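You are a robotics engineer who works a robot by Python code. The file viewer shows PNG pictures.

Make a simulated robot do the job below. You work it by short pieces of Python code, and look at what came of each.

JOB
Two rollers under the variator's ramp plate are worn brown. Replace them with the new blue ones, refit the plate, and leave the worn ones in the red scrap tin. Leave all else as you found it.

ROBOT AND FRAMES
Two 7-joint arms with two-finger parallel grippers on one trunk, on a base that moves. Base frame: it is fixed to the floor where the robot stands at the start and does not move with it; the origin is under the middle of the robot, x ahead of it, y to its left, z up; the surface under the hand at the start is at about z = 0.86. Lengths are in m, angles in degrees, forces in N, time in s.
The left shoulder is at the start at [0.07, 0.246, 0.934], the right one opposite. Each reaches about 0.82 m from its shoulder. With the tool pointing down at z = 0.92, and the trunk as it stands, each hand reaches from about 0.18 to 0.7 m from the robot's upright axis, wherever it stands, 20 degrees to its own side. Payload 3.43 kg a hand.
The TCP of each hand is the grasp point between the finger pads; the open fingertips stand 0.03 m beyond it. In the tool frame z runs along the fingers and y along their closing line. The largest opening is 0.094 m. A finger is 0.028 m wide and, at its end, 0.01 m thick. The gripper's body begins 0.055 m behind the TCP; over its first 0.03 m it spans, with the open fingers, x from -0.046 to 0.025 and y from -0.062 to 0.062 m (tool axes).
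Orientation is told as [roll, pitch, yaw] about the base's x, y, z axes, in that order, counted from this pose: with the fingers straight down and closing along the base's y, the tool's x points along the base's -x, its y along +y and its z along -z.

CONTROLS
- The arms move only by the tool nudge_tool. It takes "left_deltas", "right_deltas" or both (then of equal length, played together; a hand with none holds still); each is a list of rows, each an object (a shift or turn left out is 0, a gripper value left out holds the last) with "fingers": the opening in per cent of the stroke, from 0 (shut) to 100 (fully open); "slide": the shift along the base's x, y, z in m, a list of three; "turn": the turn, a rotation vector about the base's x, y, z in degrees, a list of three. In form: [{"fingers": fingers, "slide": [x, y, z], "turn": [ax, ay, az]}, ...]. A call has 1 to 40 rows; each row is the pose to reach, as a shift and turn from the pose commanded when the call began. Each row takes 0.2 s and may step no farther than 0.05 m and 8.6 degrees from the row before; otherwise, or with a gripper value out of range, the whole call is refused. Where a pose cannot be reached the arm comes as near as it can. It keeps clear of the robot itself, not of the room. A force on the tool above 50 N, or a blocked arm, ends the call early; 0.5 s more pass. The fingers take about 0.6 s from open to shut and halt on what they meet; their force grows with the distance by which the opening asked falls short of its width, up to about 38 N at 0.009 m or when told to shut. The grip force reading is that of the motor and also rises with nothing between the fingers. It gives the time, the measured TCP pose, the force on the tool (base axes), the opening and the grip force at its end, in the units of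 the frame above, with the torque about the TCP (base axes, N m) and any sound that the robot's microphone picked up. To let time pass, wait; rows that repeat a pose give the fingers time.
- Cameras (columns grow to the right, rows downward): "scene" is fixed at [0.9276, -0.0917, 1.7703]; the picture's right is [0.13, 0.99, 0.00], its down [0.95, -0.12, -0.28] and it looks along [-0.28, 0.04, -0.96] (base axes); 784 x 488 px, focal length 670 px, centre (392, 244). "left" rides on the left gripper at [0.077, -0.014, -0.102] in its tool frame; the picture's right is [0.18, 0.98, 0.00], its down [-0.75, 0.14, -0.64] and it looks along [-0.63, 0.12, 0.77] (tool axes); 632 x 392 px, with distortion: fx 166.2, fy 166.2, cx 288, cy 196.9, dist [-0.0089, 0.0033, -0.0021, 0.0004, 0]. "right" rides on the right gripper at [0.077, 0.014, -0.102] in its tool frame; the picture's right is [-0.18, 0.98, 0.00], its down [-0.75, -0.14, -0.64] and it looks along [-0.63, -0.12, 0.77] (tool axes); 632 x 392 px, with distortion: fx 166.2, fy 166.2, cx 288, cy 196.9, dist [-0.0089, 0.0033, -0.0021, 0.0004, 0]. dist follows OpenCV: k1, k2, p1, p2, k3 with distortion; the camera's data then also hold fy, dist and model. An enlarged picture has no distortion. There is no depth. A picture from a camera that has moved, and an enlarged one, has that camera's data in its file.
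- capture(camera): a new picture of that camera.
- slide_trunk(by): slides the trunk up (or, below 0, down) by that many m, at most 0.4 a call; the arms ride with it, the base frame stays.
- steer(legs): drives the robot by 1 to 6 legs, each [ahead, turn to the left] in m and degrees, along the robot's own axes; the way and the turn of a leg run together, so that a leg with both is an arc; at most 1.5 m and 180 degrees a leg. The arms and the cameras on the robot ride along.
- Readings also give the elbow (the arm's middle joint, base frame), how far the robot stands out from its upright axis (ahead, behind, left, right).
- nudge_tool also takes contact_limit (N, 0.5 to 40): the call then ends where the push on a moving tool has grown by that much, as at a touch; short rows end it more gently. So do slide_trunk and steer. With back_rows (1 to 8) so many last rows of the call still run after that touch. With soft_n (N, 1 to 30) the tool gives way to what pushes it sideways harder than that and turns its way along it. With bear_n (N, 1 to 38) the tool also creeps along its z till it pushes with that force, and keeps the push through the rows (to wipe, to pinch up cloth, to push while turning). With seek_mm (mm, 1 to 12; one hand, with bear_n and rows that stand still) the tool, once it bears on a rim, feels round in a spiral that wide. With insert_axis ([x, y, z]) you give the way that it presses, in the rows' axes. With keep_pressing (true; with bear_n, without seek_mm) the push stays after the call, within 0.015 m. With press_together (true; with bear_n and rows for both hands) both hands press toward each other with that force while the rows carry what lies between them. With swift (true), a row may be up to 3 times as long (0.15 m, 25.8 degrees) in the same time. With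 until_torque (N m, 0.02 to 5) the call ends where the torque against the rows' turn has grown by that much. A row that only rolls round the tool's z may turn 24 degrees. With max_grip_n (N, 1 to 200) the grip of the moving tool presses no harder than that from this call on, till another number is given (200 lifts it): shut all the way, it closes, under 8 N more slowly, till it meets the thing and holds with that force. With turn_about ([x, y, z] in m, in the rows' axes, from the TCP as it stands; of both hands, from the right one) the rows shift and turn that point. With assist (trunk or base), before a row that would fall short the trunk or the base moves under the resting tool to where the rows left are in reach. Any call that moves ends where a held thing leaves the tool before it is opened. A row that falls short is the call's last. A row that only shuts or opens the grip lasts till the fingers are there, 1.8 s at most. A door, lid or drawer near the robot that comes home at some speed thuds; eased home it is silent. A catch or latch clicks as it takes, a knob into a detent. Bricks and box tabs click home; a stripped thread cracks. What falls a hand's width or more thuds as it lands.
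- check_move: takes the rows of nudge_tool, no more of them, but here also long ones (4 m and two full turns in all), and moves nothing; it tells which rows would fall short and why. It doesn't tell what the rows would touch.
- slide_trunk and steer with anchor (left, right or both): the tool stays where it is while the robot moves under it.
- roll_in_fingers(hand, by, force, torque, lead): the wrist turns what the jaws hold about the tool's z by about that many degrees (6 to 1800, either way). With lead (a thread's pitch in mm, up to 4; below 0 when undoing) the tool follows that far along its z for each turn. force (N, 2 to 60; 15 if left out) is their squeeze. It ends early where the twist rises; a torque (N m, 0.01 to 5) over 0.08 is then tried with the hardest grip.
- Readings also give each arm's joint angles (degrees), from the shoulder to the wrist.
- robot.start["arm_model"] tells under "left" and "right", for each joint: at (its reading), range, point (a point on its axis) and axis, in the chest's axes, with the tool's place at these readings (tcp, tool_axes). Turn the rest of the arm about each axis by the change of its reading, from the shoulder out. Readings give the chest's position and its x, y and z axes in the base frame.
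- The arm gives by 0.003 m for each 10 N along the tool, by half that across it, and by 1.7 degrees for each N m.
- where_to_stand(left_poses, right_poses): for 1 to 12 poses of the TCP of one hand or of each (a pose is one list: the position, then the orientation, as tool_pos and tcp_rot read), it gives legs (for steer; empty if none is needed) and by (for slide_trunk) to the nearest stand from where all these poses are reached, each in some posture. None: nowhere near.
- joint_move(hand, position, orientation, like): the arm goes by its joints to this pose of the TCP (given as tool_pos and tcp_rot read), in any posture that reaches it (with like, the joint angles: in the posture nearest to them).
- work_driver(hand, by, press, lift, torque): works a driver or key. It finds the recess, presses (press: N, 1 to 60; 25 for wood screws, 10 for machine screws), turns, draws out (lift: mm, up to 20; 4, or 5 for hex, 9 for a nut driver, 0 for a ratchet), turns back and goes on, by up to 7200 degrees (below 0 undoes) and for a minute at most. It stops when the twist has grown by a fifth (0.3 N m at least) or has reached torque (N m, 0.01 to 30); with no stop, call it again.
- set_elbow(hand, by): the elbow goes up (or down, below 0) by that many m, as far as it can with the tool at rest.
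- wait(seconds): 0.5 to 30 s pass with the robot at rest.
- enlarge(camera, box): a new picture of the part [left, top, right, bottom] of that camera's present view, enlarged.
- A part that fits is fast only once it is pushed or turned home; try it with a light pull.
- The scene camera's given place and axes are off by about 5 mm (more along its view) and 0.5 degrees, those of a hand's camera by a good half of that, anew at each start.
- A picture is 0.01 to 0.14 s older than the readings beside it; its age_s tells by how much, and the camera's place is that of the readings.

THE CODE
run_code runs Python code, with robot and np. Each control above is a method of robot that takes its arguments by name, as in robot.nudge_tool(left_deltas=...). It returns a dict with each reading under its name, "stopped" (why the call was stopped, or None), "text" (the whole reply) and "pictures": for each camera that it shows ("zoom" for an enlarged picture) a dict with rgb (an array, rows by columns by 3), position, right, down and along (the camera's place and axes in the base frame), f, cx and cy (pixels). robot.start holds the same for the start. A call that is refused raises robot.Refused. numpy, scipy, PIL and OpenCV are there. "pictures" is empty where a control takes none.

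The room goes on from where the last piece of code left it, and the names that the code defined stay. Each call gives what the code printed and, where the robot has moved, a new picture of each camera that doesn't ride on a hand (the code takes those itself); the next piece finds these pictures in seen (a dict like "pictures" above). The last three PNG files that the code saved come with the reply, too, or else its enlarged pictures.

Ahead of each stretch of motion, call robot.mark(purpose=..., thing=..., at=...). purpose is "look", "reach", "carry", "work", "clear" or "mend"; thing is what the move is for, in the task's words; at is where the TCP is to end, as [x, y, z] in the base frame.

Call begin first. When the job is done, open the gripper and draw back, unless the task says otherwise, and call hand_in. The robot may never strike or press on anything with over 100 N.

Request:
begin()

```text
The code runs in /workdir/runs/start0.
time: 0.0
left_tool_pos: [0.5596, 0.2277, 1.1273]
left_tcp_rot: [0.1, -0.1, -0.1]
left_contact_force: [-0.6, -0.1, -0.5]
left_moment: [0.01, -0.02, -0.03]
left_width: 0.0942
left_finger_force: 0.0
left_joint angles: [140.7, 3.0, 20.4, 25.1, 53.2, -159.6, 76.6]
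left_elbow: [0.2752, 0.2512, 1.1392]
right_tool_pos: [0.5014, -0.3076, 1.1345]
right_tcp_rot: [0.1, 0.0, 0.0]
right_contact_force: [-0.3, 0.4, -0.3]
right_moment: [-0.01, 0.0, 0.0]
right_width: 0.0941
right_finger_force: 0.1
right_joint angles: [152.8, 27.1, 43.5, 53.6, 72.0, 154.5, 128.7]
right_elbow: [0.2101, -0.3591, 1.1617]
trunk travel left (down, up): [-0.514, 0.326]
robot x, y, heading: [-0.0047, 0.0022, 0.0]
stands out: [0.613, 0.272, 0.314, 0.435]
chest position: [0.0005, -0.0007, 0.9331]
chest axes: [[1.0, 0.0, -0.0002], [0.0, 1.0, 0.0001], [0.0002, -0.0001, 1.0]]
at 0 s; pictures: scene
```

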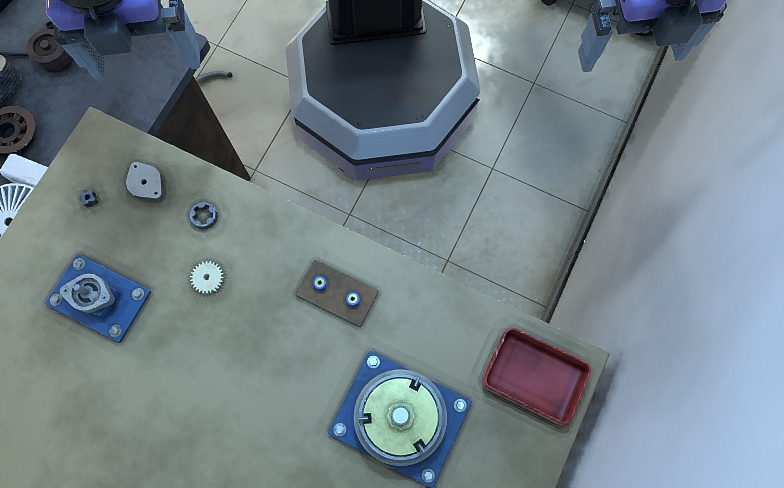

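```python
from PIL import Image
import os
print(robot.start.keys())
print({k:v for k,v in robot.start['pictures']['scene'].items() if k!='rgb'})
print(robot.start['arm_model'])
def save(p,name):
    Image.fromarray(p['rgb']).save(name)
z=robot.enlarge(camera='scene',box=[320,340,490,488]);save(z['pictures']['zoom'],'a.png');print({k:v for k,v in z['pictures']['zoom'].items() if k!='rgb'}, z['pictures']['zoom']['rgb'].shape)
z=robot.enlarge(camera='scene',box=[280,245,400,335]);save(z['pictures']['zoom'],'b.png')
z=robot.capture(camera='left');save(z['pictures']['left'],'c.png');print({k:v for k,v in z['pictures']['left'].items() if k!='rgb'})
```

```text
dict_keys(['stopped', 'text', 'time', 'left_tool_pos', 'left_tcp_rot', 'left_contact_force', 'left_moment', 'left_width', 'left_finger_force', 'left_joint angles', 'left_elbow', 'right_tool_pos', 'right_tcp_rot', 'right_contact_force', 'right_moment', 'right_width', 'right_finger_force', 'right_joint angles', 'right_elbow', 'trunk travel left (down, up)', 'robot x, y, heading', 'stands out', 'chest position', 'chest axes', 'pictures', 'arm_model'])
{'position': array([ 0.9276, -0.0917,  1.7703]), 'right': array([0.128 , 0.9918, 0.    ]), 'down': array([ 0.9528, -0.123 , -0.2777]), 'along': array([-0.2754,  0.0355, -0.9607]), 'f': 670.4, 'cx': 392.0, 'cy': 244.0, 'age_s': 0.094}
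{'left': {'at': [140.74, 3.04, 20.44, 25.1, 53.24, -159.63, 76.6], 'range': [[-66.0, 170.0], [-23.0, 147.0], [-147.0, 147.0], [2.0, 144.0], [-164.0, 164.0], [-164.0, 164.0], [-172.0, 172.0]], 'point': [[0.0699, 0.1771, 0.0001], [0.0699, 0.2463, 0.0001], [0.1247, 0.2509, 0.0672], [0.2747, 0.2513, 0.2068], [0.3575, 0.2507, 0.2808], [0.5588, 0.228, 0.3842], [0.5589, 0.228, 0.3292]], 'axis': [[0.0, -1.0, 0.0001], [-0.7744, 0.0, 0.6327], [-0.6318, -0.053, -0.7733], [0.239, 0.9357, -0.2595], [-0.8849, 0.0999, -0.4549], [-0.8438, -0.2002, 0.4979], [-0.0025, -0.0008, 1.0]], 'slides': [False, False, False, False, False, False, False], 'tcp': [0.5593, 0.2281, 0.1942], 'tool_axes': [[-1.0, 0.0009, -0.0025], [0.0009, 1.0, 0.0008], [0.0025, 0.0008, -1.0]]}, 'right': {'at': [152.78, 27.1, 43.52, 53.63, 72.02, 154.53, 128.65], 'range': [[-66.0, 170.0], [-23.0, 147.0], [-147.0, 147.0], [2.0, 144.0], [-164.0, 164.0], [-164.0, 164.0], [-172.0, 172.0]], 'point': [[0.0699, -0.177, 0.0001], [0.0699, -0.2462, 0.0001], [0.1052, -0.2858, 0.0689], [0.2111, -0.3599, 0.2278], [0.3007, -0.3577, 0.2933], [0.5, -0.3069, 0.3904], [0.5, -0.3069, 0.3354]], 'axis': [[0.0, -1.0, 0.0001], [0.8893, 0.0, -0.4573], [0.4071, -0.4555, 0.7917], [-0.4613, 0.6456, 0.6086], [0.8762, 0.2234, 0.4271], [0.6766, 0.5407, -0.4998], [0.0003, 0.0003, -1.0]], 'slides': [False, False, False, False, False, False, False], 'tcp': [0.5001, -0.3068, 0.2004], 'tool_axes': [[-1.0, 0.0005, -0.0002], [0.0005, 1.0, 0.0003], [0.0003, 0.0003, -1.0]]}}
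{'position': array([ 0.9276, -0.0917,  1.7703]), 'right': array([0.128 , 0.9918, 0.    ]), 'down': array([ 0.9528, -0.123 , -0.2777]), 'along': array([-0.2754,  0.0355, -0.9607]), 'f': 2210.5, 'cx': 349.1, 'cy': -316.5, 'age_s': 0.094} (488, 784, 3)
{'position': array([0.4828, 0.212 , 1.2292]), 'right': array([-0.1831,  0.9831,  0.0015]), 'down': array([0.7532, 0.1394, 0.6428]), 'along': array([ 0.6317,  0.1188, -0.766 ]), 'f': 166.2, 'cx': 288.0, 'cy': 196.9, 'fy': 166.2, 'dist': array([-0.0089,  0.0033, -0.0021,  0.0004,  0.    ]), 'model': 'radial', 'age_s': 0.046}
at 0 s; pictures: a.png, b.png, c.png
```

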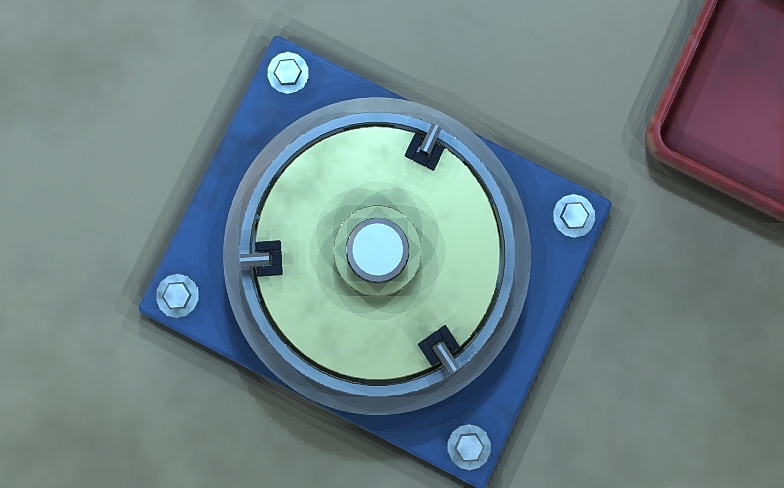

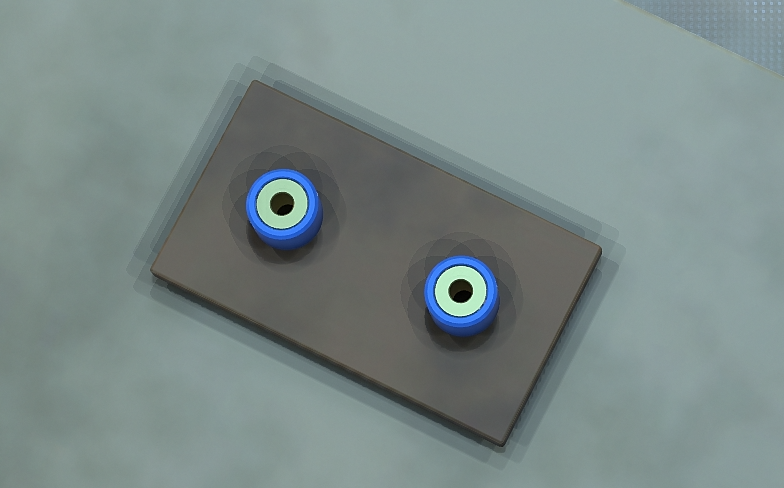

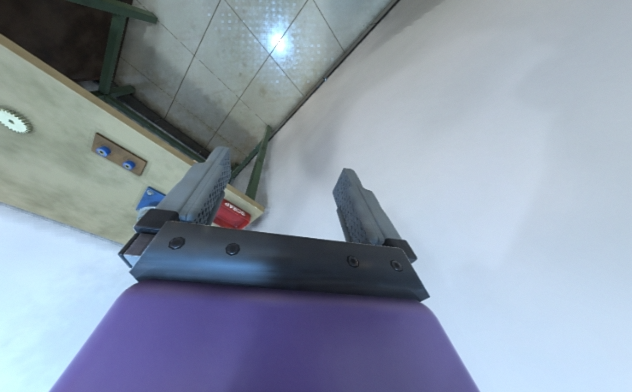

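```python
S=robot.start['pictures']['scene']
def ray(p,u,v):
    if 'dist' in p and p.get('dist') is not None and np.any(np.array(p['dist'])!=0):
        import cv2
        K=np.array([[p['f'],0,p['cx']],[0,p.get('fy',p['f']),p['cy']],[0,0,1.]])
        x,y=cv2.undistortPoints(np.array([[[u,v]]],float),K,np.array(p['dist']))[0,0]
    else:
        x=(u-p['cx'])/p['f'];y=(v-p['cy'])/p['f']
    d=np.array(p['along'])+x*np.array(p['right'])+y*np.array(p['down'])
    return np.array(p['position']),d
def onz(p,u,v,z):
    o,d=ray(p,u,v);return o+d*(z-o[2])/d[2]
def proj(p,P):
    q=np.array(P)-np.array(p['position'])
    x,y,z=q@p['right'],q@p['down'],q@p['along']
    x/=z;y/=z
    if p.get('dist') is not None:
        k1,k2,p1,p2,k3=p['dist'];r=x*x+y*y;s=1+k1*r+k2*r*r+k3*r**3
        x,y=x*s+2*p1*x*y+p2*(r+2*x*x),y*s+p1*(r+2*y*y)+2*p2*x*y
    return np.array([p['cx']+p['f']*x,p['cy']+p.get('fy',p['f'])*y])
np.set_printoptions(precision=4,suppress=True)
for n,(u,v,z) in dict(tl=(90,107,.86),tr=(609,352,.86),tr2=(555,488,.86),var=(400,415,.93),r1=(320,283,.885),r2=(352,299,.885),tin=(536,376,.88),gear=(207,277,.865),wall1=(665,50,0),wall2=(545,320,0),bench2=(208,40,.86),bench2b=(150,135,.86),base=(385,165,.2)).items():
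    print(n,onz(S,u,v,z))
z=robot.enlarge(camera='scene',box=[345,360,455,470]);save(z['pictures']['zoom'],'a.png');Z0=z['pictures']['zoom']
z=robot.enlarge(camera='scene',box=[460,310,620,440]);save(z['pictures']['zoom'],'b.png')
z=robot.capture(camera='right');save(z['pictures']['right'],'c.png');R0=z['pictures']['right']
```

```text
tl [ 0.3961 -0.4806  0.86  ]
tr [0.8547 0.2132 0.86  ]
tr2 [1.0155 0.1071 0.86  ]
var [ 0.9025 -0.0787  0.93  ]
r1 [ 0.7158 -0.1625  0.885 ]
r2 [ 0.7432 -0.1221  0.885 ]
tin [0.8747 0.105  0.88  ]
gear [ 0.6825 -0.3186  0.865 ]
wall1 [-0.0758  0.8634  0.    ]
wall2 [0.6811 0.3506 0.    ]
bench2 [ 0.3038 -0.2987  0.86  ]
bench2b [ 0.4538 -0.3925  0.86  ]
base [ 0.2693 -0.0246  0.2   ]
at 0 s; pictures: a.png, b.png, c.png
```

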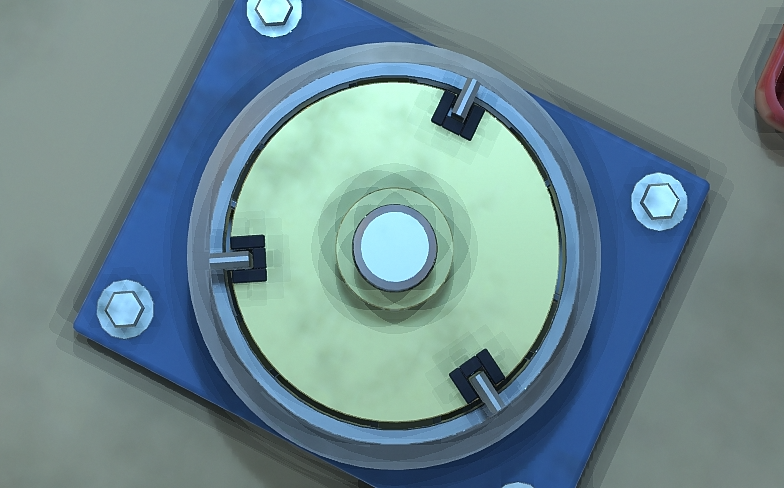

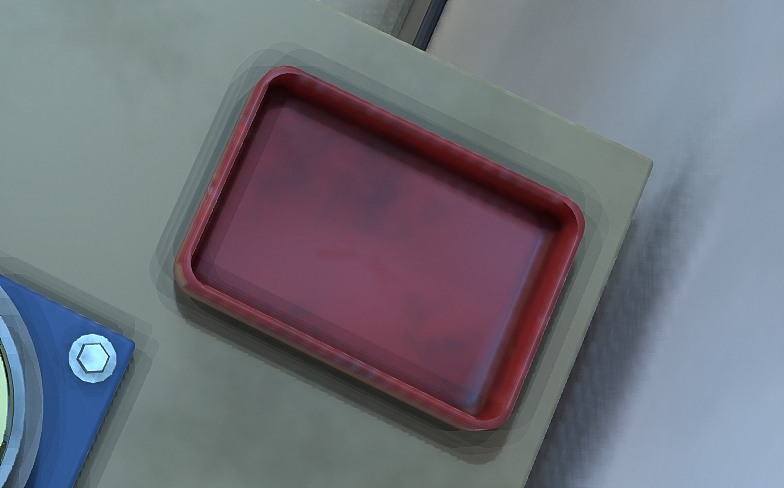

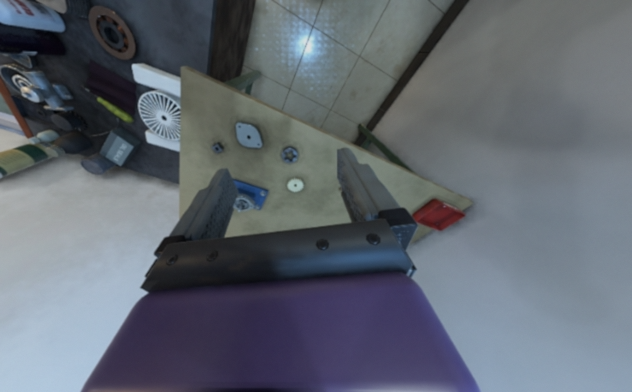

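```python
z=robot.enlarge(camera='left',box=[70,115,200,235]);save(z['pictures']['zoom'],'a.png');ZL=z['pictures']['zoom']
z=robot.enlarge(camera='right',box=[200,110,340,220]);save(z['pictures']['zoom'],'b.png');ZR=z['pictures']['zoom']
z=robot.enlarge(camera='scene',box=[40,150,400,350]);save(z['pictures']['zoom'],'c.png');ZS=z['pictures']['zoom']
for p in (ZL,ZR,ZS): print({k:v for k,v in p.items() if k!='rgb'},p['rgb'].shape)
```

```text
{'position': array([0.4828, 0.212 , 1.2292]), 'right': array([-0.1831,  0.9831,  0.0015]), 'down': array([0.7532, 0.1394, 0.6428]), 'along': array([ 0.6317,  0.1188, -0.766 ]), 'f': 535.4, 'cx': 812.0, 'cy': 263.7, 'age_s': 0.046} (389, 632, 3)
{'position': array([ 0.4223, -0.2914,  1.2352]), 'right': array([0.1852, 0.9827, 0.0005]), 'down': array([ 0.7535, -0.1423,  0.6419]), 'along': array([ 0.6309, -0.1185, -0.7668]), 'f': 587.5, 'cx': 380.0, 'cy': 307.0, 'age_s': 0.024} (389, 632, 3)
{'position': array([ 0.9276, -0.0917,  1.7703]), 'right': array([0.128 , 0.9918, 0.    ]), 'down': array([ 0.9528, -0.123 , -0.2777]), 'along': array([-0.2754,  0.0355, -0.9607]), 'f': 1459.9, 'cx': 766.6, 'cy': 230.9, 'age_s': 0.094} (488, 784, 3)
at 0 s; pictures: a.png, b.png, c.png
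```

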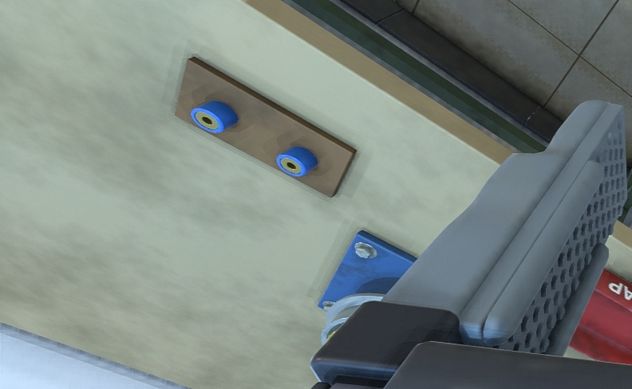

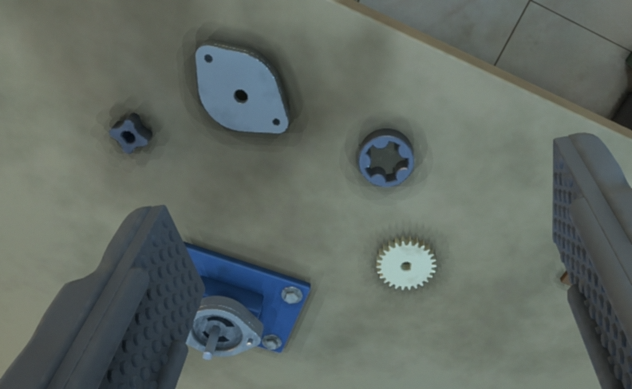

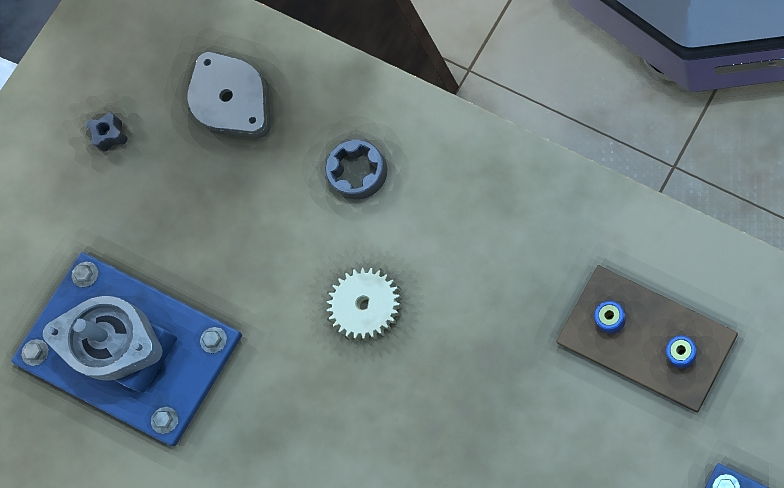

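```python
def tri(*obs):
    A=np.zeros((3,3));b=np.zeros(3);rs=[]
    for p,u,v in obs:
        o,d=ray(p,u,v);d=d/np.linalg.norm(d);M=np.eye(3)-np.outer(d,d);A+=M;b+=M@o;rs.append((o,M))
    X=np.linalg.solve(A,b)
    return X,[round(float(np.linalg.norm(M@(X-o))),4) for o,M in rs]
print('gear',tri((ZR,406,266),(ZS,362,302)))
print('cover',tri((ZR,241,96),(ZS,226,95)))
print('bolt',tri((ZR,292,296),(ZS,212,339)))
print('r1',tri((ZL,207,120),(ZS,609,314)))
print('r2',tri((ZL,291,165),(ZS,681,349)))
print('board c1',tri((ZL,190,58),(ZS,598,265)))
print('board c2',tri((ZL,355,152),(ZS,737,333)))
print('board c3',tri((ZL,333,197),(ZS,698,409)))
print('board c4',tri((ZL,175,114),(ZS,557,341)))
print('varbolt',tri((ZL,365,251),(S,373,360.7)))
print('tablecorner',tri((R0,181,66),(S,90,107)))
print('tablecorner2',tri((R0,473,202),(S,609,352)))
```

```text
gear (array([ 0.684 , -0.3192,  0.8725]), [0.0013, 0.0013])
cover (array([ 0.5352, -0.3978,  0.879 ]), [0.0007, 0.0007])
bolt (array([ 0.6958, -0.4128,  0.8732]), [0.0008, 0.0008])
r1 (array([ 0.7148, -0.1629,  0.8866]), [0.0002, 0.0002])
r2 (array([ 0.7423, -0.1213,  0.8869]), [0.0004, 0.0004])
board c1 (array([ 0.6786, -0.1678,  0.8713]), [0.0, 0.0])
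board c2 (array([ 0.7336, -0.0856,  0.8711]), [0.0002, 0.0002])
board c3 (array([ 0.7783, -0.1154,  0.8724]), [0.0002, 0.0002])
board c4 (array([ 0.7241, -0.1984,  0.8719]), [0.0006, 0.0006])
varbolt (array([ 0.8273, -0.1044,  0.8778]), [0.0004, 0.0004])
tablecorner (array([ 0.3982, -0.4789,  0.8635]), [0.0002, 0.0002])
tablecorner2 (array([0.858 , 0.209 , 0.8581]), [0.0056, 0.0056])
at 0 s; pictures: none, as the robot has not moved
```

```python
print('disc',tri((R0,112,33),(S,8,130)))
print('fan',tri((R0,160,115),(S,10,208)))
U=np.array([0.834,-0.552,0]);V=np.array([0.552,0.834,0])
def uv(P): return np.array([P@U,P@V,P[2]])
z=robot.enlarge(camera='scene',box=[100,0,420,200]);save(z['pictures']['zoom'],'a.png');ZA=z['pictures']['zoom']
z=robot.enlarge(camera='right',box=[140,0,480,210]);save(z['pictures']['zoom'],'b.png');ZB=z['pictures']['zoom']
z=robot.enlarge(camera='left',box=[40,0,400,220]);save(z['pictures']['zoom'],'c.png');ZC=z['pictures']['zoom']
```

```text
disc (array([ 0.2911, -0.7298,  0.6332]), [0.0011, 0.0011])
fan (array([ 0.4791, -0.6798,  0.7111]), [0.0022, 0.0022])
at 0 s; pictures: a.png, b.png, c.png
```

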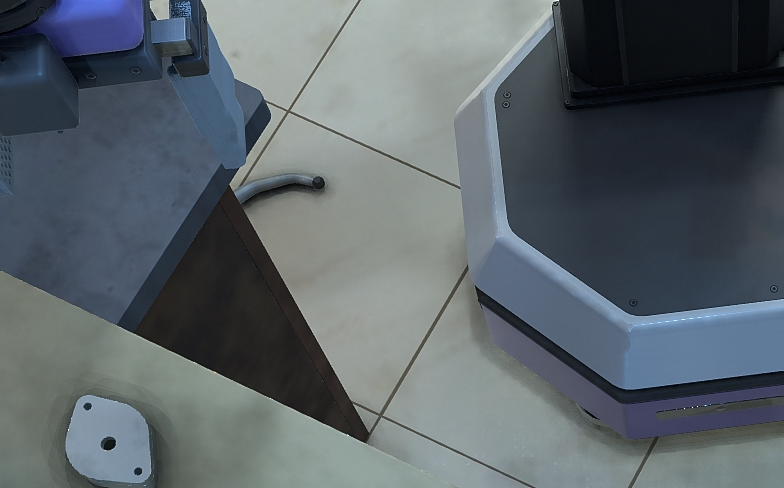

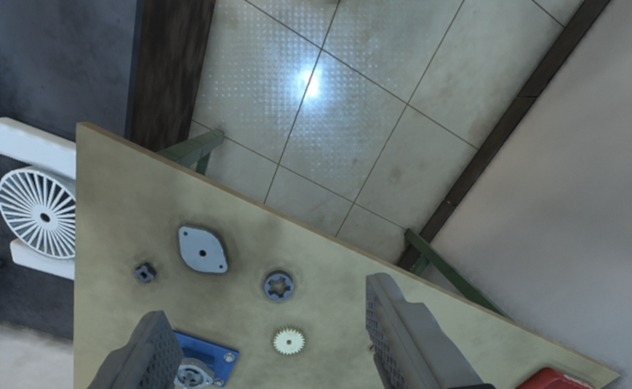

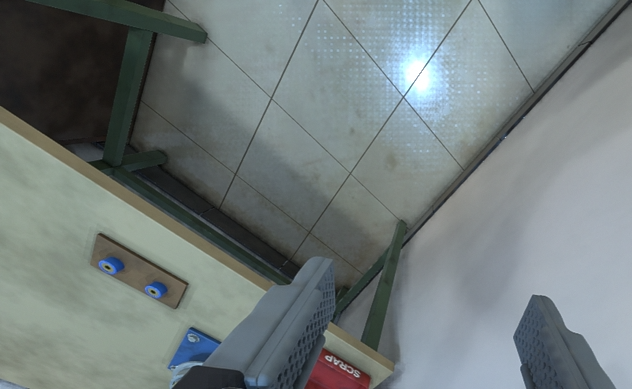

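```python
for n,(p,u,v,z) in dict(sb1=(ZA,262,92,.62),sb2=(ZA,118,325,.62),sbf=(ZA,368,440,0),pipe=(ZA,320,183,0.01),sbfl=(ZB,215,0,0),sbfl2=(ZB,190,130,0),legR=(ZB,220,133,0),legL=(ZB,408,232,0),legR2=(ZC,204,37,0),legL2=(ZC,402,223,0),w1=(ZC,620,3,0),w2=(ZC,410,228,0),w3=(ZB,590,0,0),w4=(ZB,425,232,0),back1=(ZC,160,170,0),back2=(ZC,290,262,0)).items():
    P=onz(p,u,v,z);print(n,P,uv(P))
```

```text
sb1 [ 0.1338 -0.3556  0.62  ] [ 0.3078 -0.2227  0.62  ]
sb2 [ 0.3246 -0.476   0.62  ] [ 0.5334 -0.2178  0.62  ]
sbf [ 0.183  -0.3999  0.    ] [ 0.3733 -0.2325  0.    ]
pipe [-0.1524 -0.4325  0.01  ] [ 0.1116 -0.4448  0.01  ]
sbfl [ 0.1816 -0.407   0.    ] [ 0.3761 -0.2392  0.    ]
sbfl2 [ 0.4285 -0.57    0.    ] [ 0.672  -0.2389  0.    ]
legR [ 0.4537 -0.4779  0.    ] [ 0.6421 -0.1481  0.    ]
legL [0.8822 0.1437 0.    ] [0.6564 0.6068 0.    ]
legR2 [ 0.4638 -0.4774  0.    ] [ 0.6503 -0.1421  0.    ]
legL2 [0.8801 0.1487 0.    ] [0.6519 0.6098 0.    ]
w1 [0.1818 0.6794 0.    ] [-0.2234  0.6669  0.    ]
w2 [0.8939 0.1833 0.    ] [0.6443 0.6463 0.    ]
w3 [0.3645 0.5638 0.    ] [-0.0072  0.6714  0.    ]
w4 [0.8943 0.2082 0.    ] [0.6309 0.6673 0.    ]
back1 [ 0.8554 -0.7435  0.    ] [ 1.1238 -0.1478  0.    ]
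back2 [ 1.1379 -0.3229  0.    ] [1.1273 0.3589 0.    ]
at 0 s; pictures: none, as the robot has not moved
```

```python
from scipy.spatial.transform import Rotation as Rot
from scipy.optimize import least_squares
AM=robot.start['arm_model']
R0T=np.diag([-1.,1,-1])
def Rtool(rpy): return Rot.from_euler('xyz',rpy,degrees=True).as_matrix()@R0T
def fk(h,q):
    m=AM[h];R=np.eye(3);t=np.zeros(3);pts=[]
    for a,p,at,qq in zip(m['axis'],m['point'],m['at'],q):
        a=np.array(a);p=np.array(p);pts.append(R@p+t)
        Ri=Rot.from_rotvec(a/np.linalg.norm(a)*np.radians(qq-at)).as_matrix()
        t=t+R@(p-Ri@p);R=R@Ri
    return R@np.array(m['tcp'])+t,R@np.array(m['tool_axes']).T,pts
def ik(h,P,R,q0,w=0.0003):
    lo,hi=np.array(AM[h]['range']).T;q0=np.clip(np.array(q0,float),lo+1,hi-1)
    def f(q):
        p,r,_=fk(h,q);return np.r_[(p-P)*10,Rot.from_matrix(r@R.T).as_rotvec()*2,w*(q-q0)]
    s=least_squares(f,q0,bounds=(lo,hi));p,r,pts=fk(h,s.x)
    return s.x,np.linalg.norm(p-P),np.degrees(np.linalg.norm(Rot.from_matrix(r@R.T).as_rotvec())),pts
def Rz(a): return Rot.from_euler('z',a,degrees=True).as_matrix()
def test(base,hd,ch,h,P,rpy):
    B=np.array([*base,ch]);Pl=Rz(-hd)@(np.array(P)-B);Rl=Rz(-hd)@Rtool(rpy)
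    q,e,er,pts=ik(h,Pl,Rl,AM[h]['at'])
    return q.round(0),round(e,4),round(er,1),uv(Rz(hd)@pts[3]+B).round(2)
for ch in (1.05,1.12,1.2):
  print(ch)
  for h,P,rpy in [('right',(0.902,-0.079,0.97),(0,0,10)),('right',(0.902,-0.079,1.05),(0,0,10)),('right',(0.8,-0.3,1.05),(0,0,10)),('left',(0.902,-0.079,0.95),(0,0,-30)),('left',(0.902,-0.079,0.95),(0,0,-90)),('left',(0.902,-0.079,0.95),(0,0,40)),('left',(0.875,0.105,0.92),(0,0,-30)),('left',(0.715,-0.163,0.905),(0,0,-30))]:
    print(h,P,rpy,*test((0.385,-0.045),-13,ch,h,P,rpy))
r=robot.where_to_stand(left_poses=[[0.902,-0.079,0.95,0,0,-30],[0.875,0.105,0.93,0,0,-30],[0.715,-0.163,0.905,0,0,-30]],right_poses=[[0.902,-0.079,0.97,0,0,10],[0.902,-0.079,1.05,0,0,10]])
print(r['text'])
```

```text
1.05
right (0.902, -0.079, 0.97) (0, 0, 10) [ 91.  -4. 109.  64.  31. 137. 172.] 0.0 0.0 [0.75 0.11 1.07]
right (0.902, -0.079, 1.05) (0, 0, 10) [111.  -5.  94.  54.  58. 130. 172.] 0.0001 0.0 [0.73 0.12 1.15]
right (0.8, -0.3, 1.05) (0, 0, 10) [121.  43.  84. 101.  71. 125. 172.] 0.0001 0.0 [ 0.75 -0.12  1.17]
left (0.902, -0.079, 0.95) (0, 0, -30) [146.   3.  30.  91.  -1. -72.  37.] 0.0 0.0 [0.5  0.49 1.28]
left (0.902, -0.079, 0.95) (0, 0, -90) [127.  23.  58.  91. -29. -91.   5.] 0.0 0.0 [0.51 0.6  1.2 ]
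left (0.902, -0.079, 0.95) (0, 0, 40) [155. -23.   7.  91.  40. -72.  80.] 0.0 0.0 [0.5  0.37 1.28]
left (0.875, 0.105, 0.92) (0, 0, -30) [145.  53.  37. 117. -39. -88.  54.] 0.0 0.0 [0.37 0.68 1.19]
left (0.715, -0.163, 0.905) (0, 0, -30) [163. -15.  44. 111.  13. -54.  44.] 0.0 0.0 [0.45 0.37 1.31]
1.12
right (0.902, -0.079, 0.97) (0, 0, 10) [ 79.  -4. 113.  68.  19. 136. 172.] 0.0 0.0 [0.75 0.11 1.07]
right (0.902, -0.079, 1.05) (0, 0, 10) [ 93.  -4. 108.  63.  33. 136. 172.] 0.0 0.0 [0.75 0.11 1.14]
right (0.8, -0.3, 1.05) (0, 0, 10) [ 96.  45. 103. 107.  51. 133. 172.] 0.0001 0.0 [ 0.77 -0.13  1.15]
left (0.902, -0.079, 0.95) (0, 0, -30) [140.  -0.  26.  94.  -4. -60.  33.] 0.0 0.0 [0.52 0.49 1.33]
left (0.902, -0.079, 0.95) (0, 0, -90) [122.  22.  54.  94. -37. -81.   3.] 0.0 0.0 [0.53 0.6  1.25]
left (0.902, -0.079, 0.95) (0, 0, 40) [148. -23.   8.  94.  35. -60.  77.] 0.0 0.0 [0.52 0.38 1.33]
left (0.875, 0.105, 0.92) (0, 0, -30) [138.  52.  33. 118. -50. -76.  52.] 0.0 0.0 [0.39 0.69 1.25]
left (0.715, -0.163, 0.905) (0, 0, -30) [157. -23.  41. 112.  12. -42.  39.] 0.0 0.0 [0.49 0.35 1.35]
1.2
right (0.902, -0.079, 0.97) (0, 0, 10) [ 66.  -5. 116.  68.   9. 131. 172.] 0.0 0.0 [0.73 0.11 1.1 ]
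right (0.902, -0.079, 1.05) (0, 0, 10) [ 79.  -4. 113.  68.  19. 136. 172.] 0.0 0.0 [0.75 0.11 1.15]
right (0.8, -0.3, 1.05) (0, 0, 10) [ 76.  45. 112. 111.  37. 132. 172.] 0.0 0.0 [ 0.77 -0.13  1.16]
left (0.902, -0.079, 0.95) (0, 0, -30) [132.  -6.  21.  93.  -5. -48.  28.] 0.0 0.0 [0.56 0.47 1.37]
left (0.902, -0.079, 0.95) (0, 0, -90) [115.  18.  48.  93. -45. -69.  -0.] 0.0 0.0 [0.55 0.59 1.3 ]
left (0.902, -0.079, 0.95) (0, 0, 40) [137. -23.   8.  93.  29. -48.  75.] 0.0 0.0 [0.56 0.39 1.37]
left (0.875, 0.105, 0.92) (0, 0, -30) [127.  48.  30. 116. -61. -63.  51.] 0.0 0.0 [0.42 0.68 1.3 ]
left (0.715, -0.163, 0.905) (0, 0, -30) [138. -23.  39. 109. -16. -32.  56.] 0.0 0.0 [0.55 0.37 1.38]
legs: [[0.45, 0.0]]
by: 0.2
at 0 s; pictures: scene
```

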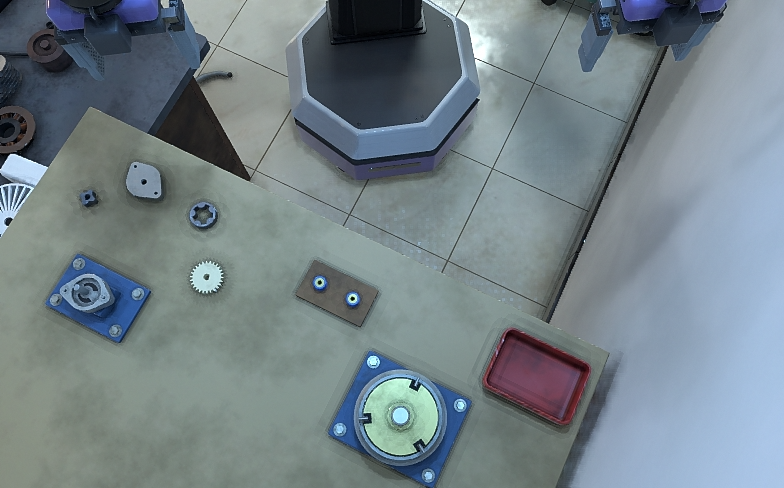

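```python
ST={'r':robot.start}
def upd(r):
    ST['r']=r;return r
def pos(h): return np.array(ST['r'][h+'_tool_pos'],float)
def rpy(h): return np.array(ST['r'][h+'_tcp_rot'],float)
def rot(h): return Rot.from_euler('xyz',rpy(h),degrees=True)
def wid(h): return ST['r'][h+'_width']
def show(r,hs=('left','right')):
    print('t',r['time'],'stopped',r['stopped'])
    for h in hs:
        print(h,r[h+'_tool_pos'],r[h+'_tcp_rot'],'F',r[h+'_contact_force'],'M',r[h+'_moment'],'w',r[h+'_width'],'g',r[h+'_finger_force'])
        print('   q',r[h+'_joint angles'],'elbow uv',uv(np.array(r[h+'_elbow'])).round(3))
    for l in r['text'].split('\n'):
        if any(k in l for k in ('sound','heard','short','mean','felt','robot x','chest position')): print('  |',l)
def E(a): return a if isinstance(a,Rot) else Rot.from_euler('xyz',a,degrees=True)
def path(h,wps,n=None,vmax=0.04,amax=7.0,f0=None,blend=0.03,P0=None,Rs=None):
    """wps: list of (P, rpy/Rot or None, fingers or None); returns smooth rows through rounded corners"""
    P0=pos(h) if P0 is None else np.array(P0);Rs=rot(h) if Rs is None else Rs
    K=[np.zeros(7)];K[0][6]=np.nan if f0 is None else f0
    if f0 is None: K[0][6]=min(100,wid(h)/0.094*100)
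    usef=any(w[2] is not None for w in wps)
    for P,a,f in wps:
        k=K[-1].copy();k[:3]=np.array(P)-P0
        if a is not None: k[3:6]=(E(a)*Rs.inv()).as_rotvec(degrees=True)
        if f is not None: k[6]=f
        K.append(k)
    K=np.array(K)
    L=np.array([max(np.linalg.norm(d[:3]),np.linalg.norm(d[3:6])/amax*vmax,1e-4) for d in np.diff(K,axis=0)])
    s=np.r_[0,np.cumsum(L)]
    def at(x):
        w=min(blend,x,s[-1]-x)
        xs=np.linspace(x-w,x+w,21)
        return np.array([np.interp(xs,s,K[:,j]).mean() for j in range(7)])
    if n is None: n=int(np.ceil(s[-1]/vmax*1.3))+1
    t=np.arange(1,n+1)/n;ta=0.22
    prof=np.where(t<ta,t*t/(2*ta),np.where(t>1-ta,1-ta-(1-t)**2/(2*ta),t-ta/2))/(1-ta)
    rows=[]
    for x in prof*s[-1]:
        k=at(x);row={'slide':[float(v) for v in k[:3]],'turn':[float(v) for v in k[3:6]]}
        if usef: row['fingers']=float(np.clip(k[6],0,100))
        rows.append(row)
    return rows
robot.mark(purpose='reach',thing='variator',at=[0.37,0.26,1.12])
r=upd(robot.slide_trunk(by=0.12,anchor='both'));show(r)
Lr=path('left',[((0.37,0.26,1.12),(0,0,0),40)],n=9)
Rr=path('right',[((0.46,-0.18,1.10),(0,0,5),80)],n=9)
print(robot.check_move(left_deltas=Lr,right_deltas=Rr)['text'])
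```

```text
t 2.4 stopped None
left [0.5595, 0.228, 1.1268] [0.1, -0.1, 0.0] F [0.6, -0.1, 0.7] M [0.03, -0.01, 0.03] w 0.0942 g 0.0
   q [152.1, 9.3, 16.8, 65.9, 18.7, -108.2, 45.8] elbow uv [0.035 0.364 1.291]
right [0.5, -0.3073, 1.1326] [0.1, 0.0, 0.0] F [-0.3, -0.2, -0.3] M [0.04, -0.02, -0.02] w 0.0941 g 0.1
   q [143.9, 46.8, 58.0, 81.7, 73.3, 133.6, 159.8] elbow uv [ 0.418 -0.252  1.216]
  | robot x, y, heading: [-0.0047, 0.0022, 0.0]
  | chest position: [0.0003, 0.0003, 1.0525]
every row is in reach
at 2 s; pictures: scene
```

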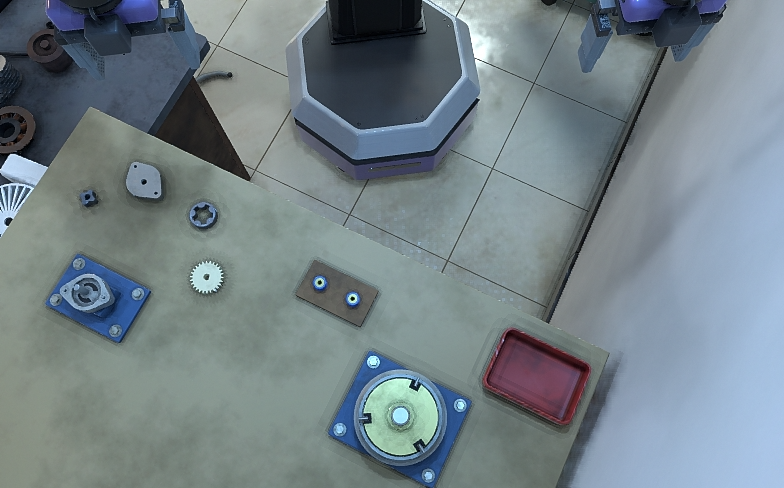

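```python
Lr=path('left',[((0.38,0.26,1.12),(0,0,0),40)],n=8)
Rr=path('right',[((0.46,-0.18,1.10),(0,0,24),65)],n=8)
c=robot.check_move(left_deltas=Lr,right_deltas=Rr)['text'];print(c)
if c.startswith('every'):
    r=upd(robot.nudge_tool(left_deltas=Lr,right_deltas=Rr));show(r);print(r['text']);print(r['pictures'].keys())
```

```text
every row is in reach
t 4.8 stopped None
left [0.3813, 0.26, 1.1217] [0.0, -0.2, -0.2] F [0.1, -0.6, 0.1] M [0.0, -0.01, -0.01] w 0.0385 g 0.1
   q [170.4, 52.4, 41.6, 111.0, -2.5, -122.2, 84.1] elbow uv [-0.153  0.452  1.242]
right [0.4611, -0.1785, 1.1017] [-0.3, 0.0, 23.8] F [0.5, 0.2, -0.2] M [0.0, -0.02, -0.02] w 0.0612 g 0.1
   q [137.3, 41.6, 69.9, 96.0, 81.8, 124.0, 163.9] elbow uv [ 0.429 -0.216  1.22 ]
  | robot x, y, heading: [-0.0047, 0.0022, 0.0]
  | chest position: [-0.001, 0.0, 1.0528]
time: 4.8
left_tool_pos: [0.3813, 0.26, 1.1217]
left_tcp_rot: [0.0, -0.2, -0.2]
left_contact_force: [0.1, -0.6, 0.1]
left_moment: [0.0, -0.01, -0.01]
left_width: 0.0385
left_finger_force: 0.1
left_joint angles: [170.4, 52.4, 41.6, 111.0, -2.5, -122.2, 84.1]
left_elbow: [0.1213, 0.4613, 1.2425]
right_tool_pos: [0.4611, -0.1785, 1.1017]
right_tcp_rot: [-0.3, 0.0, 23.8]
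right_contact_force: [0.5, 0.2, -0.2]
right_moment: [0.0, -0.02, -0.02]
right_width: 0.0612
right_finger_force: 0.1
right_joint angles: [137.3, 41.6, 69.9, 96.0, 81.8, 124.0, 163.9]
right_elbow: [0.2386, -0.4175, 1.2201]
left joints allow a turn about the tool's z of: [300.0, -80.0]
right joints allow a turn about the tool's z of: [10.0, -330.0]
trunk travel left (down, up): [-0.634, 0.206]
robot x, y, heading: [-0.0047, 0.0022, 0.0]
stands out: [0.516, 0.272, 0.544, 0.493]
chest position: [-0.001, 0.0, 1.0528]
chest axes: [[1.0, 0.0, -0.0001], [0.0, 1.0, -0.0004], [0.0001, 0.0004, 1.0]]
dict_keys([])
at 5 s; pictures: scene
```

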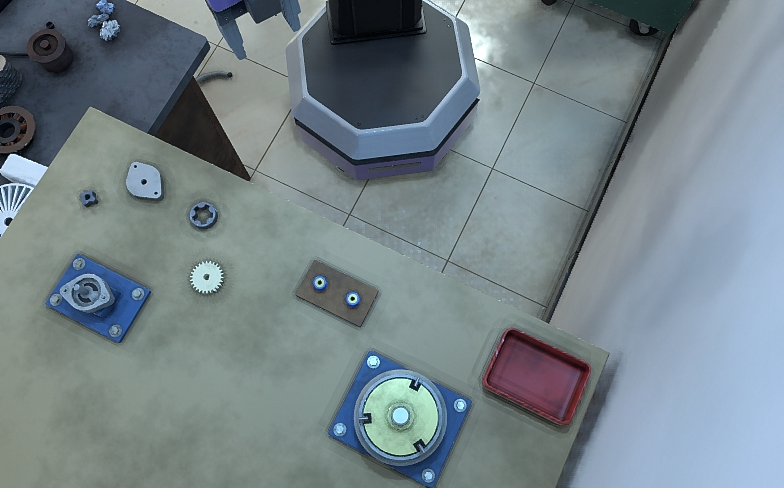

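```python
def follow(h,q,base,hd,ch,wps,n=12):
    B=np.array([*base,ch]);q=np.array(q,float);out=[]
    p,r,_=fk(h,q)
    for P,a in wps:
        Pl=Rz(-hd)@(np.array(P)-B);Rl=Rz(-hd)@Rtool(a);p,r,_=fk(h,q)
        rv=Rot.from_matrix(Rl@r.T).as_rotvec();mv=-9
        for t in np.arange(1,n+1)/n:
            q,e,er,pts=ik(h,p+(Pl-p)*t,Rot.from_rotvec(rv*t).as_matrix()@r,q,w=0.001)
            mv=max(mv,uv(Rz(hd)@pts[3]+B)[1])
        print('  ',h,P,a,q.round(0),round(e,4),round(er,1),'elbow',uv(Rz(hd)@pts[3]+B).round(3),'maxv',round(mv,3))
    return q
follow('left',[152.1, 9.3, 16.8, 65.9, 18.7, -108.2, 45.8],(0,0),0,1.0528,[((0.38,0.26,1.12),(0,0,0))])
follow('right',[143.9, 46.8, 58.0, 81.7, 73.3, 133.6, 159.8],(0,0),0,1.0528,[((0.46,-0.18,1.1),(0,0,24))])
qL=r['left_joint angles'];qR=r['right_joint angles']
for (bu,bv,hd) in [(0.36,0.115,0),(0.37,0.12,-5)]:
    b=(bu*U+bv*V)[:2];print(b,hd)
    follow('left',qL,b,hd,1.0528,[((0.902,-0.079,0.95),(0,0,-30)),((0.86,0.07,0.93),(0,0,-30)),((0.715,-0.163,0.905),(0,0,-30)),((0.902,-0.079,0.95),(0,0,-90)),((0.902,-0.079,0.95),(0,0,40))])
    follow('right',qR,b,hd,1.0528,[((0.902,-0.079,0.97),(0,0,45)),((0.902,-0.079,1.05),(0,0,45)),((0.85,-0.36,1.06),(0,0,45))])
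```

```text
left (0.38, 0.26, 1.12) (0, 0, 0) [ 170.   53.   42.  111.   -2. -123.   85.] 0.0 0.0 elbow [-0.153  0.457  1.237] maxv 0.457
   right (0.46, -0.18, 1.1) (0, 0, 24) [137.  42.  70.  96.  82. 124. 164.] 0.0 0.0 elbow [ 0.428 -0.22   1.218] maxv -0.22
[ 0.3637 -0.1028] 0
   left (0.902, -0.079, 0.95) (0, 0, -30) [122.  11.  61.  77. -26. -93.  52.] 0.0 0.0 elbow [0.477 0.524 1.192] maxv 0.575
   left (0.86, 0.07, 0.93) (0, 0, -30) [129.  39.  54. 103. -36. -90.  47.] 0.0 0.0 elbow [0.358 0.604 1.19 ] maxv 0.604
   left (0.715, -0.163, 0.905) (0, 0, -30) [130.   5.  66. 108. -33. -75.  76.] 0.0 0.0 elbow [0.477 0.484 1.23 ] maxv 0.6
   left (0.902, -0.079, 0.95) (0, 0, -90) [ 112.   15.   75.   77.  -35. -104.    1.] 0.0 0.0 elbow [0.481 0.548 1.151] maxv 0.548
   left (0.902, -0.079, 0.95) (0, 0, 40) [131.   4.  46.  77. -13. -84. 111.] 0.0 0.0 elbow [0.477 0.487 1.228] maxv 0.545
   right (0.902, -0.079, 0.97) (0, 0, 45) [114.   6.  74.  68.  83. 106. 160.] 0.0 0.0 elbow [0.78  0.097 1.162] maxv 0.097
   right (0.902, -0.079, 1.05) (0, 0, 45) [121.   2.  74.  59.  85. 116. 150.] 0.0 0.0 elbow [0.756 0.101 1.197] maxv 0.101
   right (0.85, -0.36, 1.06) (0, 0, 45) [137.  51.  63.  97.  78. 121. 135.] 0.0 0.0 elbow [ 0.794 -0.142  1.192] maxv 0.079
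[ 0.3748 -0.1042] -5
   left (0.902, -0.079, 0.95) (0, 0, -30) [125.  20.  58.  87. -28. -91.  56.] 0.0 0.0 elbow [0.487 0.549 1.203] maxv 0.59
   left (0.86, 0.07, 0.93) (0, 0, -30) [134.  48.  50. 111. -38. -92.  52.] 0.0 0.0 elbow [0.362 0.625 1.185] maxv 0.625
   left (0.715, -0.163, 0.905) (0, 0, -30) [132.  10.  64. 114. -35. -73.  81.] 0.0 0.0 elbow [0.499 0.5   1.236] maxv 0.62
   left (0.902, -0.079, 0.95) (0, 0, -90) [ 114.   25.   73.   87.  -36. -103.    5.] 0.0 0.0 elbow [0.492 0.575 1.158] maxv 0.575
   left (0.902, -0.079, 0.95) (0, 0, 40) [136.  12.  44.  87. -16. -81. 114.] 0.0 0.0 elbow [0.485 0.508 1.243] maxv 0.571
   right (0.902, -0.079, 0.97) (0, 0, 45) [113.  -2.  75.  63.  84. 106. 157.] 0.0 0.0 elbow [0.767 0.097 1.16 ] maxv 0.097
   right (0.902, -0.079, 1.05) (0, 0, 45) [121.  -5.  75.  54.  86. 117. 147.] 0.0 0.0 elbow [0.742 0.104 1.193] maxv 0.104
   right (0.85, -0.36, 1.06) (0, 0, 45) [133.  44.  66.  94.  80. 118. 135.] 0.0 0.0 elbow [ 0.788 -0.141  1.199] maxv 0.081
at 5 s; pictures: none, as the robot has not moved
```

```python
def arcs(legs,n=20):
    x=np.zeros(2);hd=0;T=[]
    for a,t in legs:
        for i in range(n):
            m=np.radians(hd+t/n/2);x=x+a/n*np.array([np.cos(m),np.sin(m)]);hd+=t/n;T.append((*x,hd))
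    return np.array(T)
tg=(0.355*U+0.112*V)[:2];H=3
s=least_squares(lambda z:arcs([(z[0],z[1]),(z[0],H-z[1])])[-1,:2]-tg,[0.19,-30]).x
legs=[[float(s[0]),float(s[1])],[float(s[0]),float(H-s[1])]];print(legs)
T=arcs(legs)
print('elbow v',max(uv(Rz(h)@np.array(r['left_elbow'])+[x,y,0])[1] for x,y,h in T),'hand v',max(uv(Rz(h)@pos('left')+[x,y,0])[1] for x,y,h in T))
print('side bench',min(np.hypot(max(0,0.373-uv(np.array([x,y,0]))[0]),uv(np.array([x,y,0]))[1]+0.2325) for x,y,h in T))
robot.mark(purpose='reach',thing='variator',at=[0.83,-0.26,1.10])
r=upd(robot.steer(legs=legs));show(r)
```

```text
[[0.18908478225246644, -33.47655774011936], [0.18908478225246644, 36.47655774011936]]
elbow v 0.5550597286442558 hand v 0.5478928935367293
side bench 0.31787259261894296
t 9.2 stopped None
left [0.7219, 0.1775, 1.1209] [-0.1, 0.1, 2.9] F [0.2, -0.8, -0.3] M [-0.01, -0.02, 0.0] w 0.0385 g 0.0
   q [169.7, 52.8, 42.6, 110.8, -2.2, -123.1, 85.0] elbow uv [0.177 0.559 1.238]
right [0.824, -0.2571, 1.1017] [-0.1, 0.1, 26.8] F [-0.2, 0.2, -0.6] M [0.01, -0.03, 0.0] w 0.0612 g 0.0
   q [137.3, 41.6, 69.8, 95.8, 81.9, 124.1, 163.7] elbow uv [ 0.788 -0.085  1.219]
  | robot x, y, heading: [0.3539, -0.1021, 2.9]
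  | chest position: [0.3536, -0.102, 1.0527]
at 9 s; pictures: scene
```

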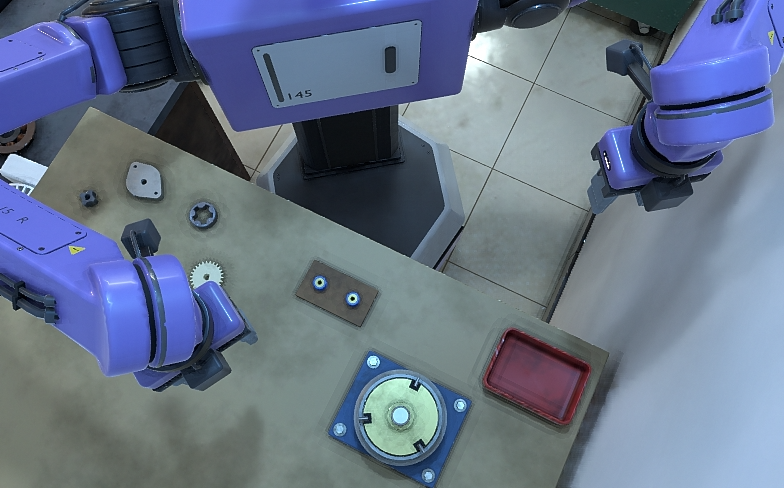

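```python
def cap(c): return robot.capture(camera=c)['pictures'][c]
def zoom(c,P,half,p=None,asp=1.0):
    p=cap(c) if p is None else p
    u,v=proj(p,P);H_,W_=p['rgb'].shape[:2]
    box=[max(0,u-half*asp),max(0,v-half),min(W_,u+half*asp),min(H_,v+half)]
    return robot.enlarge(camera=c,box=[int(round(b)) for b in box])['pictures']['zoom']
pl=cap('left');pr=cap('right')
Image.fromarray(np.vstack([pl['rgb'],pr['rgb']])).save('a.png')
VC=np.array([0.902,-0.079,0.92])
print(proj(pl,VC),proj(pr,VC))
L1=zoom('left',VC,36,pl,1.5);save(L1,'b.png')
R1=zoom('right',VC,45,pr,1.5);save(R1,'c.png')
```

```text
[153.3257 175.5636] [359.2996 184.2424]
at 9 s; pictures: a.png, b.png, c.png
```

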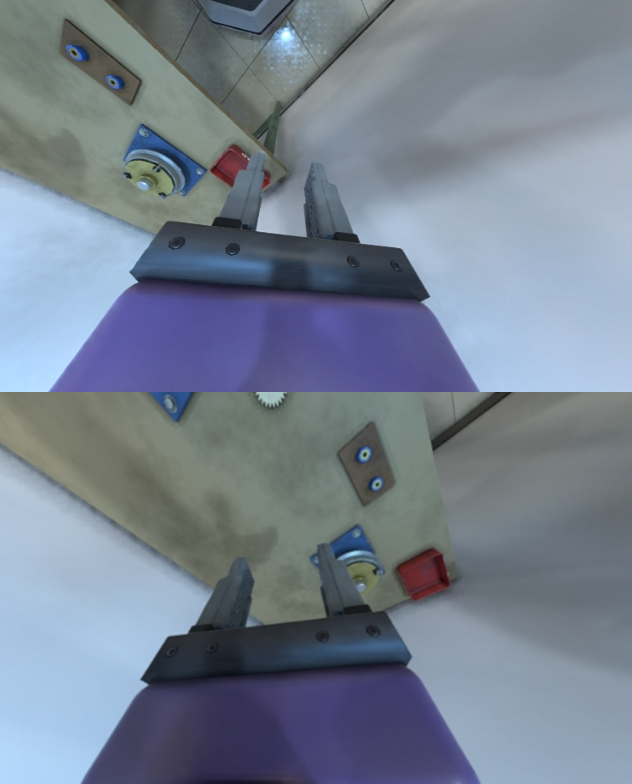

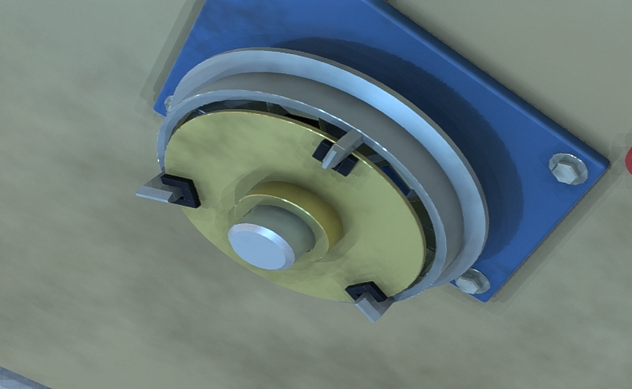

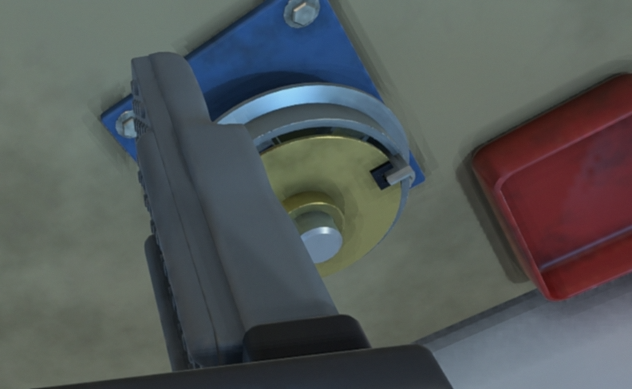

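```python
import cv2
print('shaft top',tri((L1,259,247),(Z0,395,246)),tri((L1,259,247),(R1,318,245)),tri((R1,318,245),(Z0,395,246)))
print('rib A',tri((L1,330,162),(Z0,460,112)),tri((R1,390,180),(Z0,460,112)))
print('rib B',tri((L1,170,196),(Z0,249,260)))
print('rib C',tri((L1,361,299),(Z0,477,375)))
print('bolt1',tri((L1,568,171),(S,460.5,405.4)))
def up(p,k=2):
    q=dict(p);q['rgb']=cv2.resize(p['rgb'],None,fx=k,fy=k,interpolation=cv2.INTER_CUBIC)
    q['f']=p['f']*k;q['cx']=(p['cx']+.5)*k-.5;q['cy']=(p['cy']+.5)*k-.5
    if 'fy' in p:q['fy']=p['fy']*k
    return q
def circ(c,r,n=72):
    a=np.linspace(0,2*np.pi,n,endpoint=False);return np.c_[c[0]+r*np.cos(a),c[1]+r*np.sin(a),np.full(n,c[2])]
def over(p,sets,col=(255,0,0)):
    im=p['rgb'].copy()
    for s in sets:
        for P in s:
            u,v=proj(p,P)
            if abs(u)<5e3 and abs(v)<5e3: cv2.circle(im,(int(round(u)),int(round(v))),1,col,-1)
    return im
L1b=robot.enlarge(camera='left',box=[118,148,188,202])['pictures']['zoom'];print(L1b['f'])
save(up(L1b),'a.png')
```

```text
shaft top (array([ 0.9036, -0.0786,  0.9559]), [0.0004, 0.0004]) (array([ 0.9092, -0.0838,  0.9507]), [0.0006, 0.0006]) (array([ 0.9067, -0.0809,  0.9511]), [0.004, 0.004])
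rib A (array([ 0.8704, -0.0558,  0.9397]), [0.0, 0.0]) (array([ 0.8737, -0.0581,  0.9351]), [0.0044, 0.0044])
rib B (array([ 0.9014, -0.1183,  0.9394]), [0.0007, 0.0007])
rib C (array([ 0.9392, -0.0609,  0.9391]), [0.0003, 0.0003])
bolt1 (array([0.8988, 0.001 , 0.8791]), [0.0004, 0.0004])
1191.6
at 9 s; pictures: a.png
```

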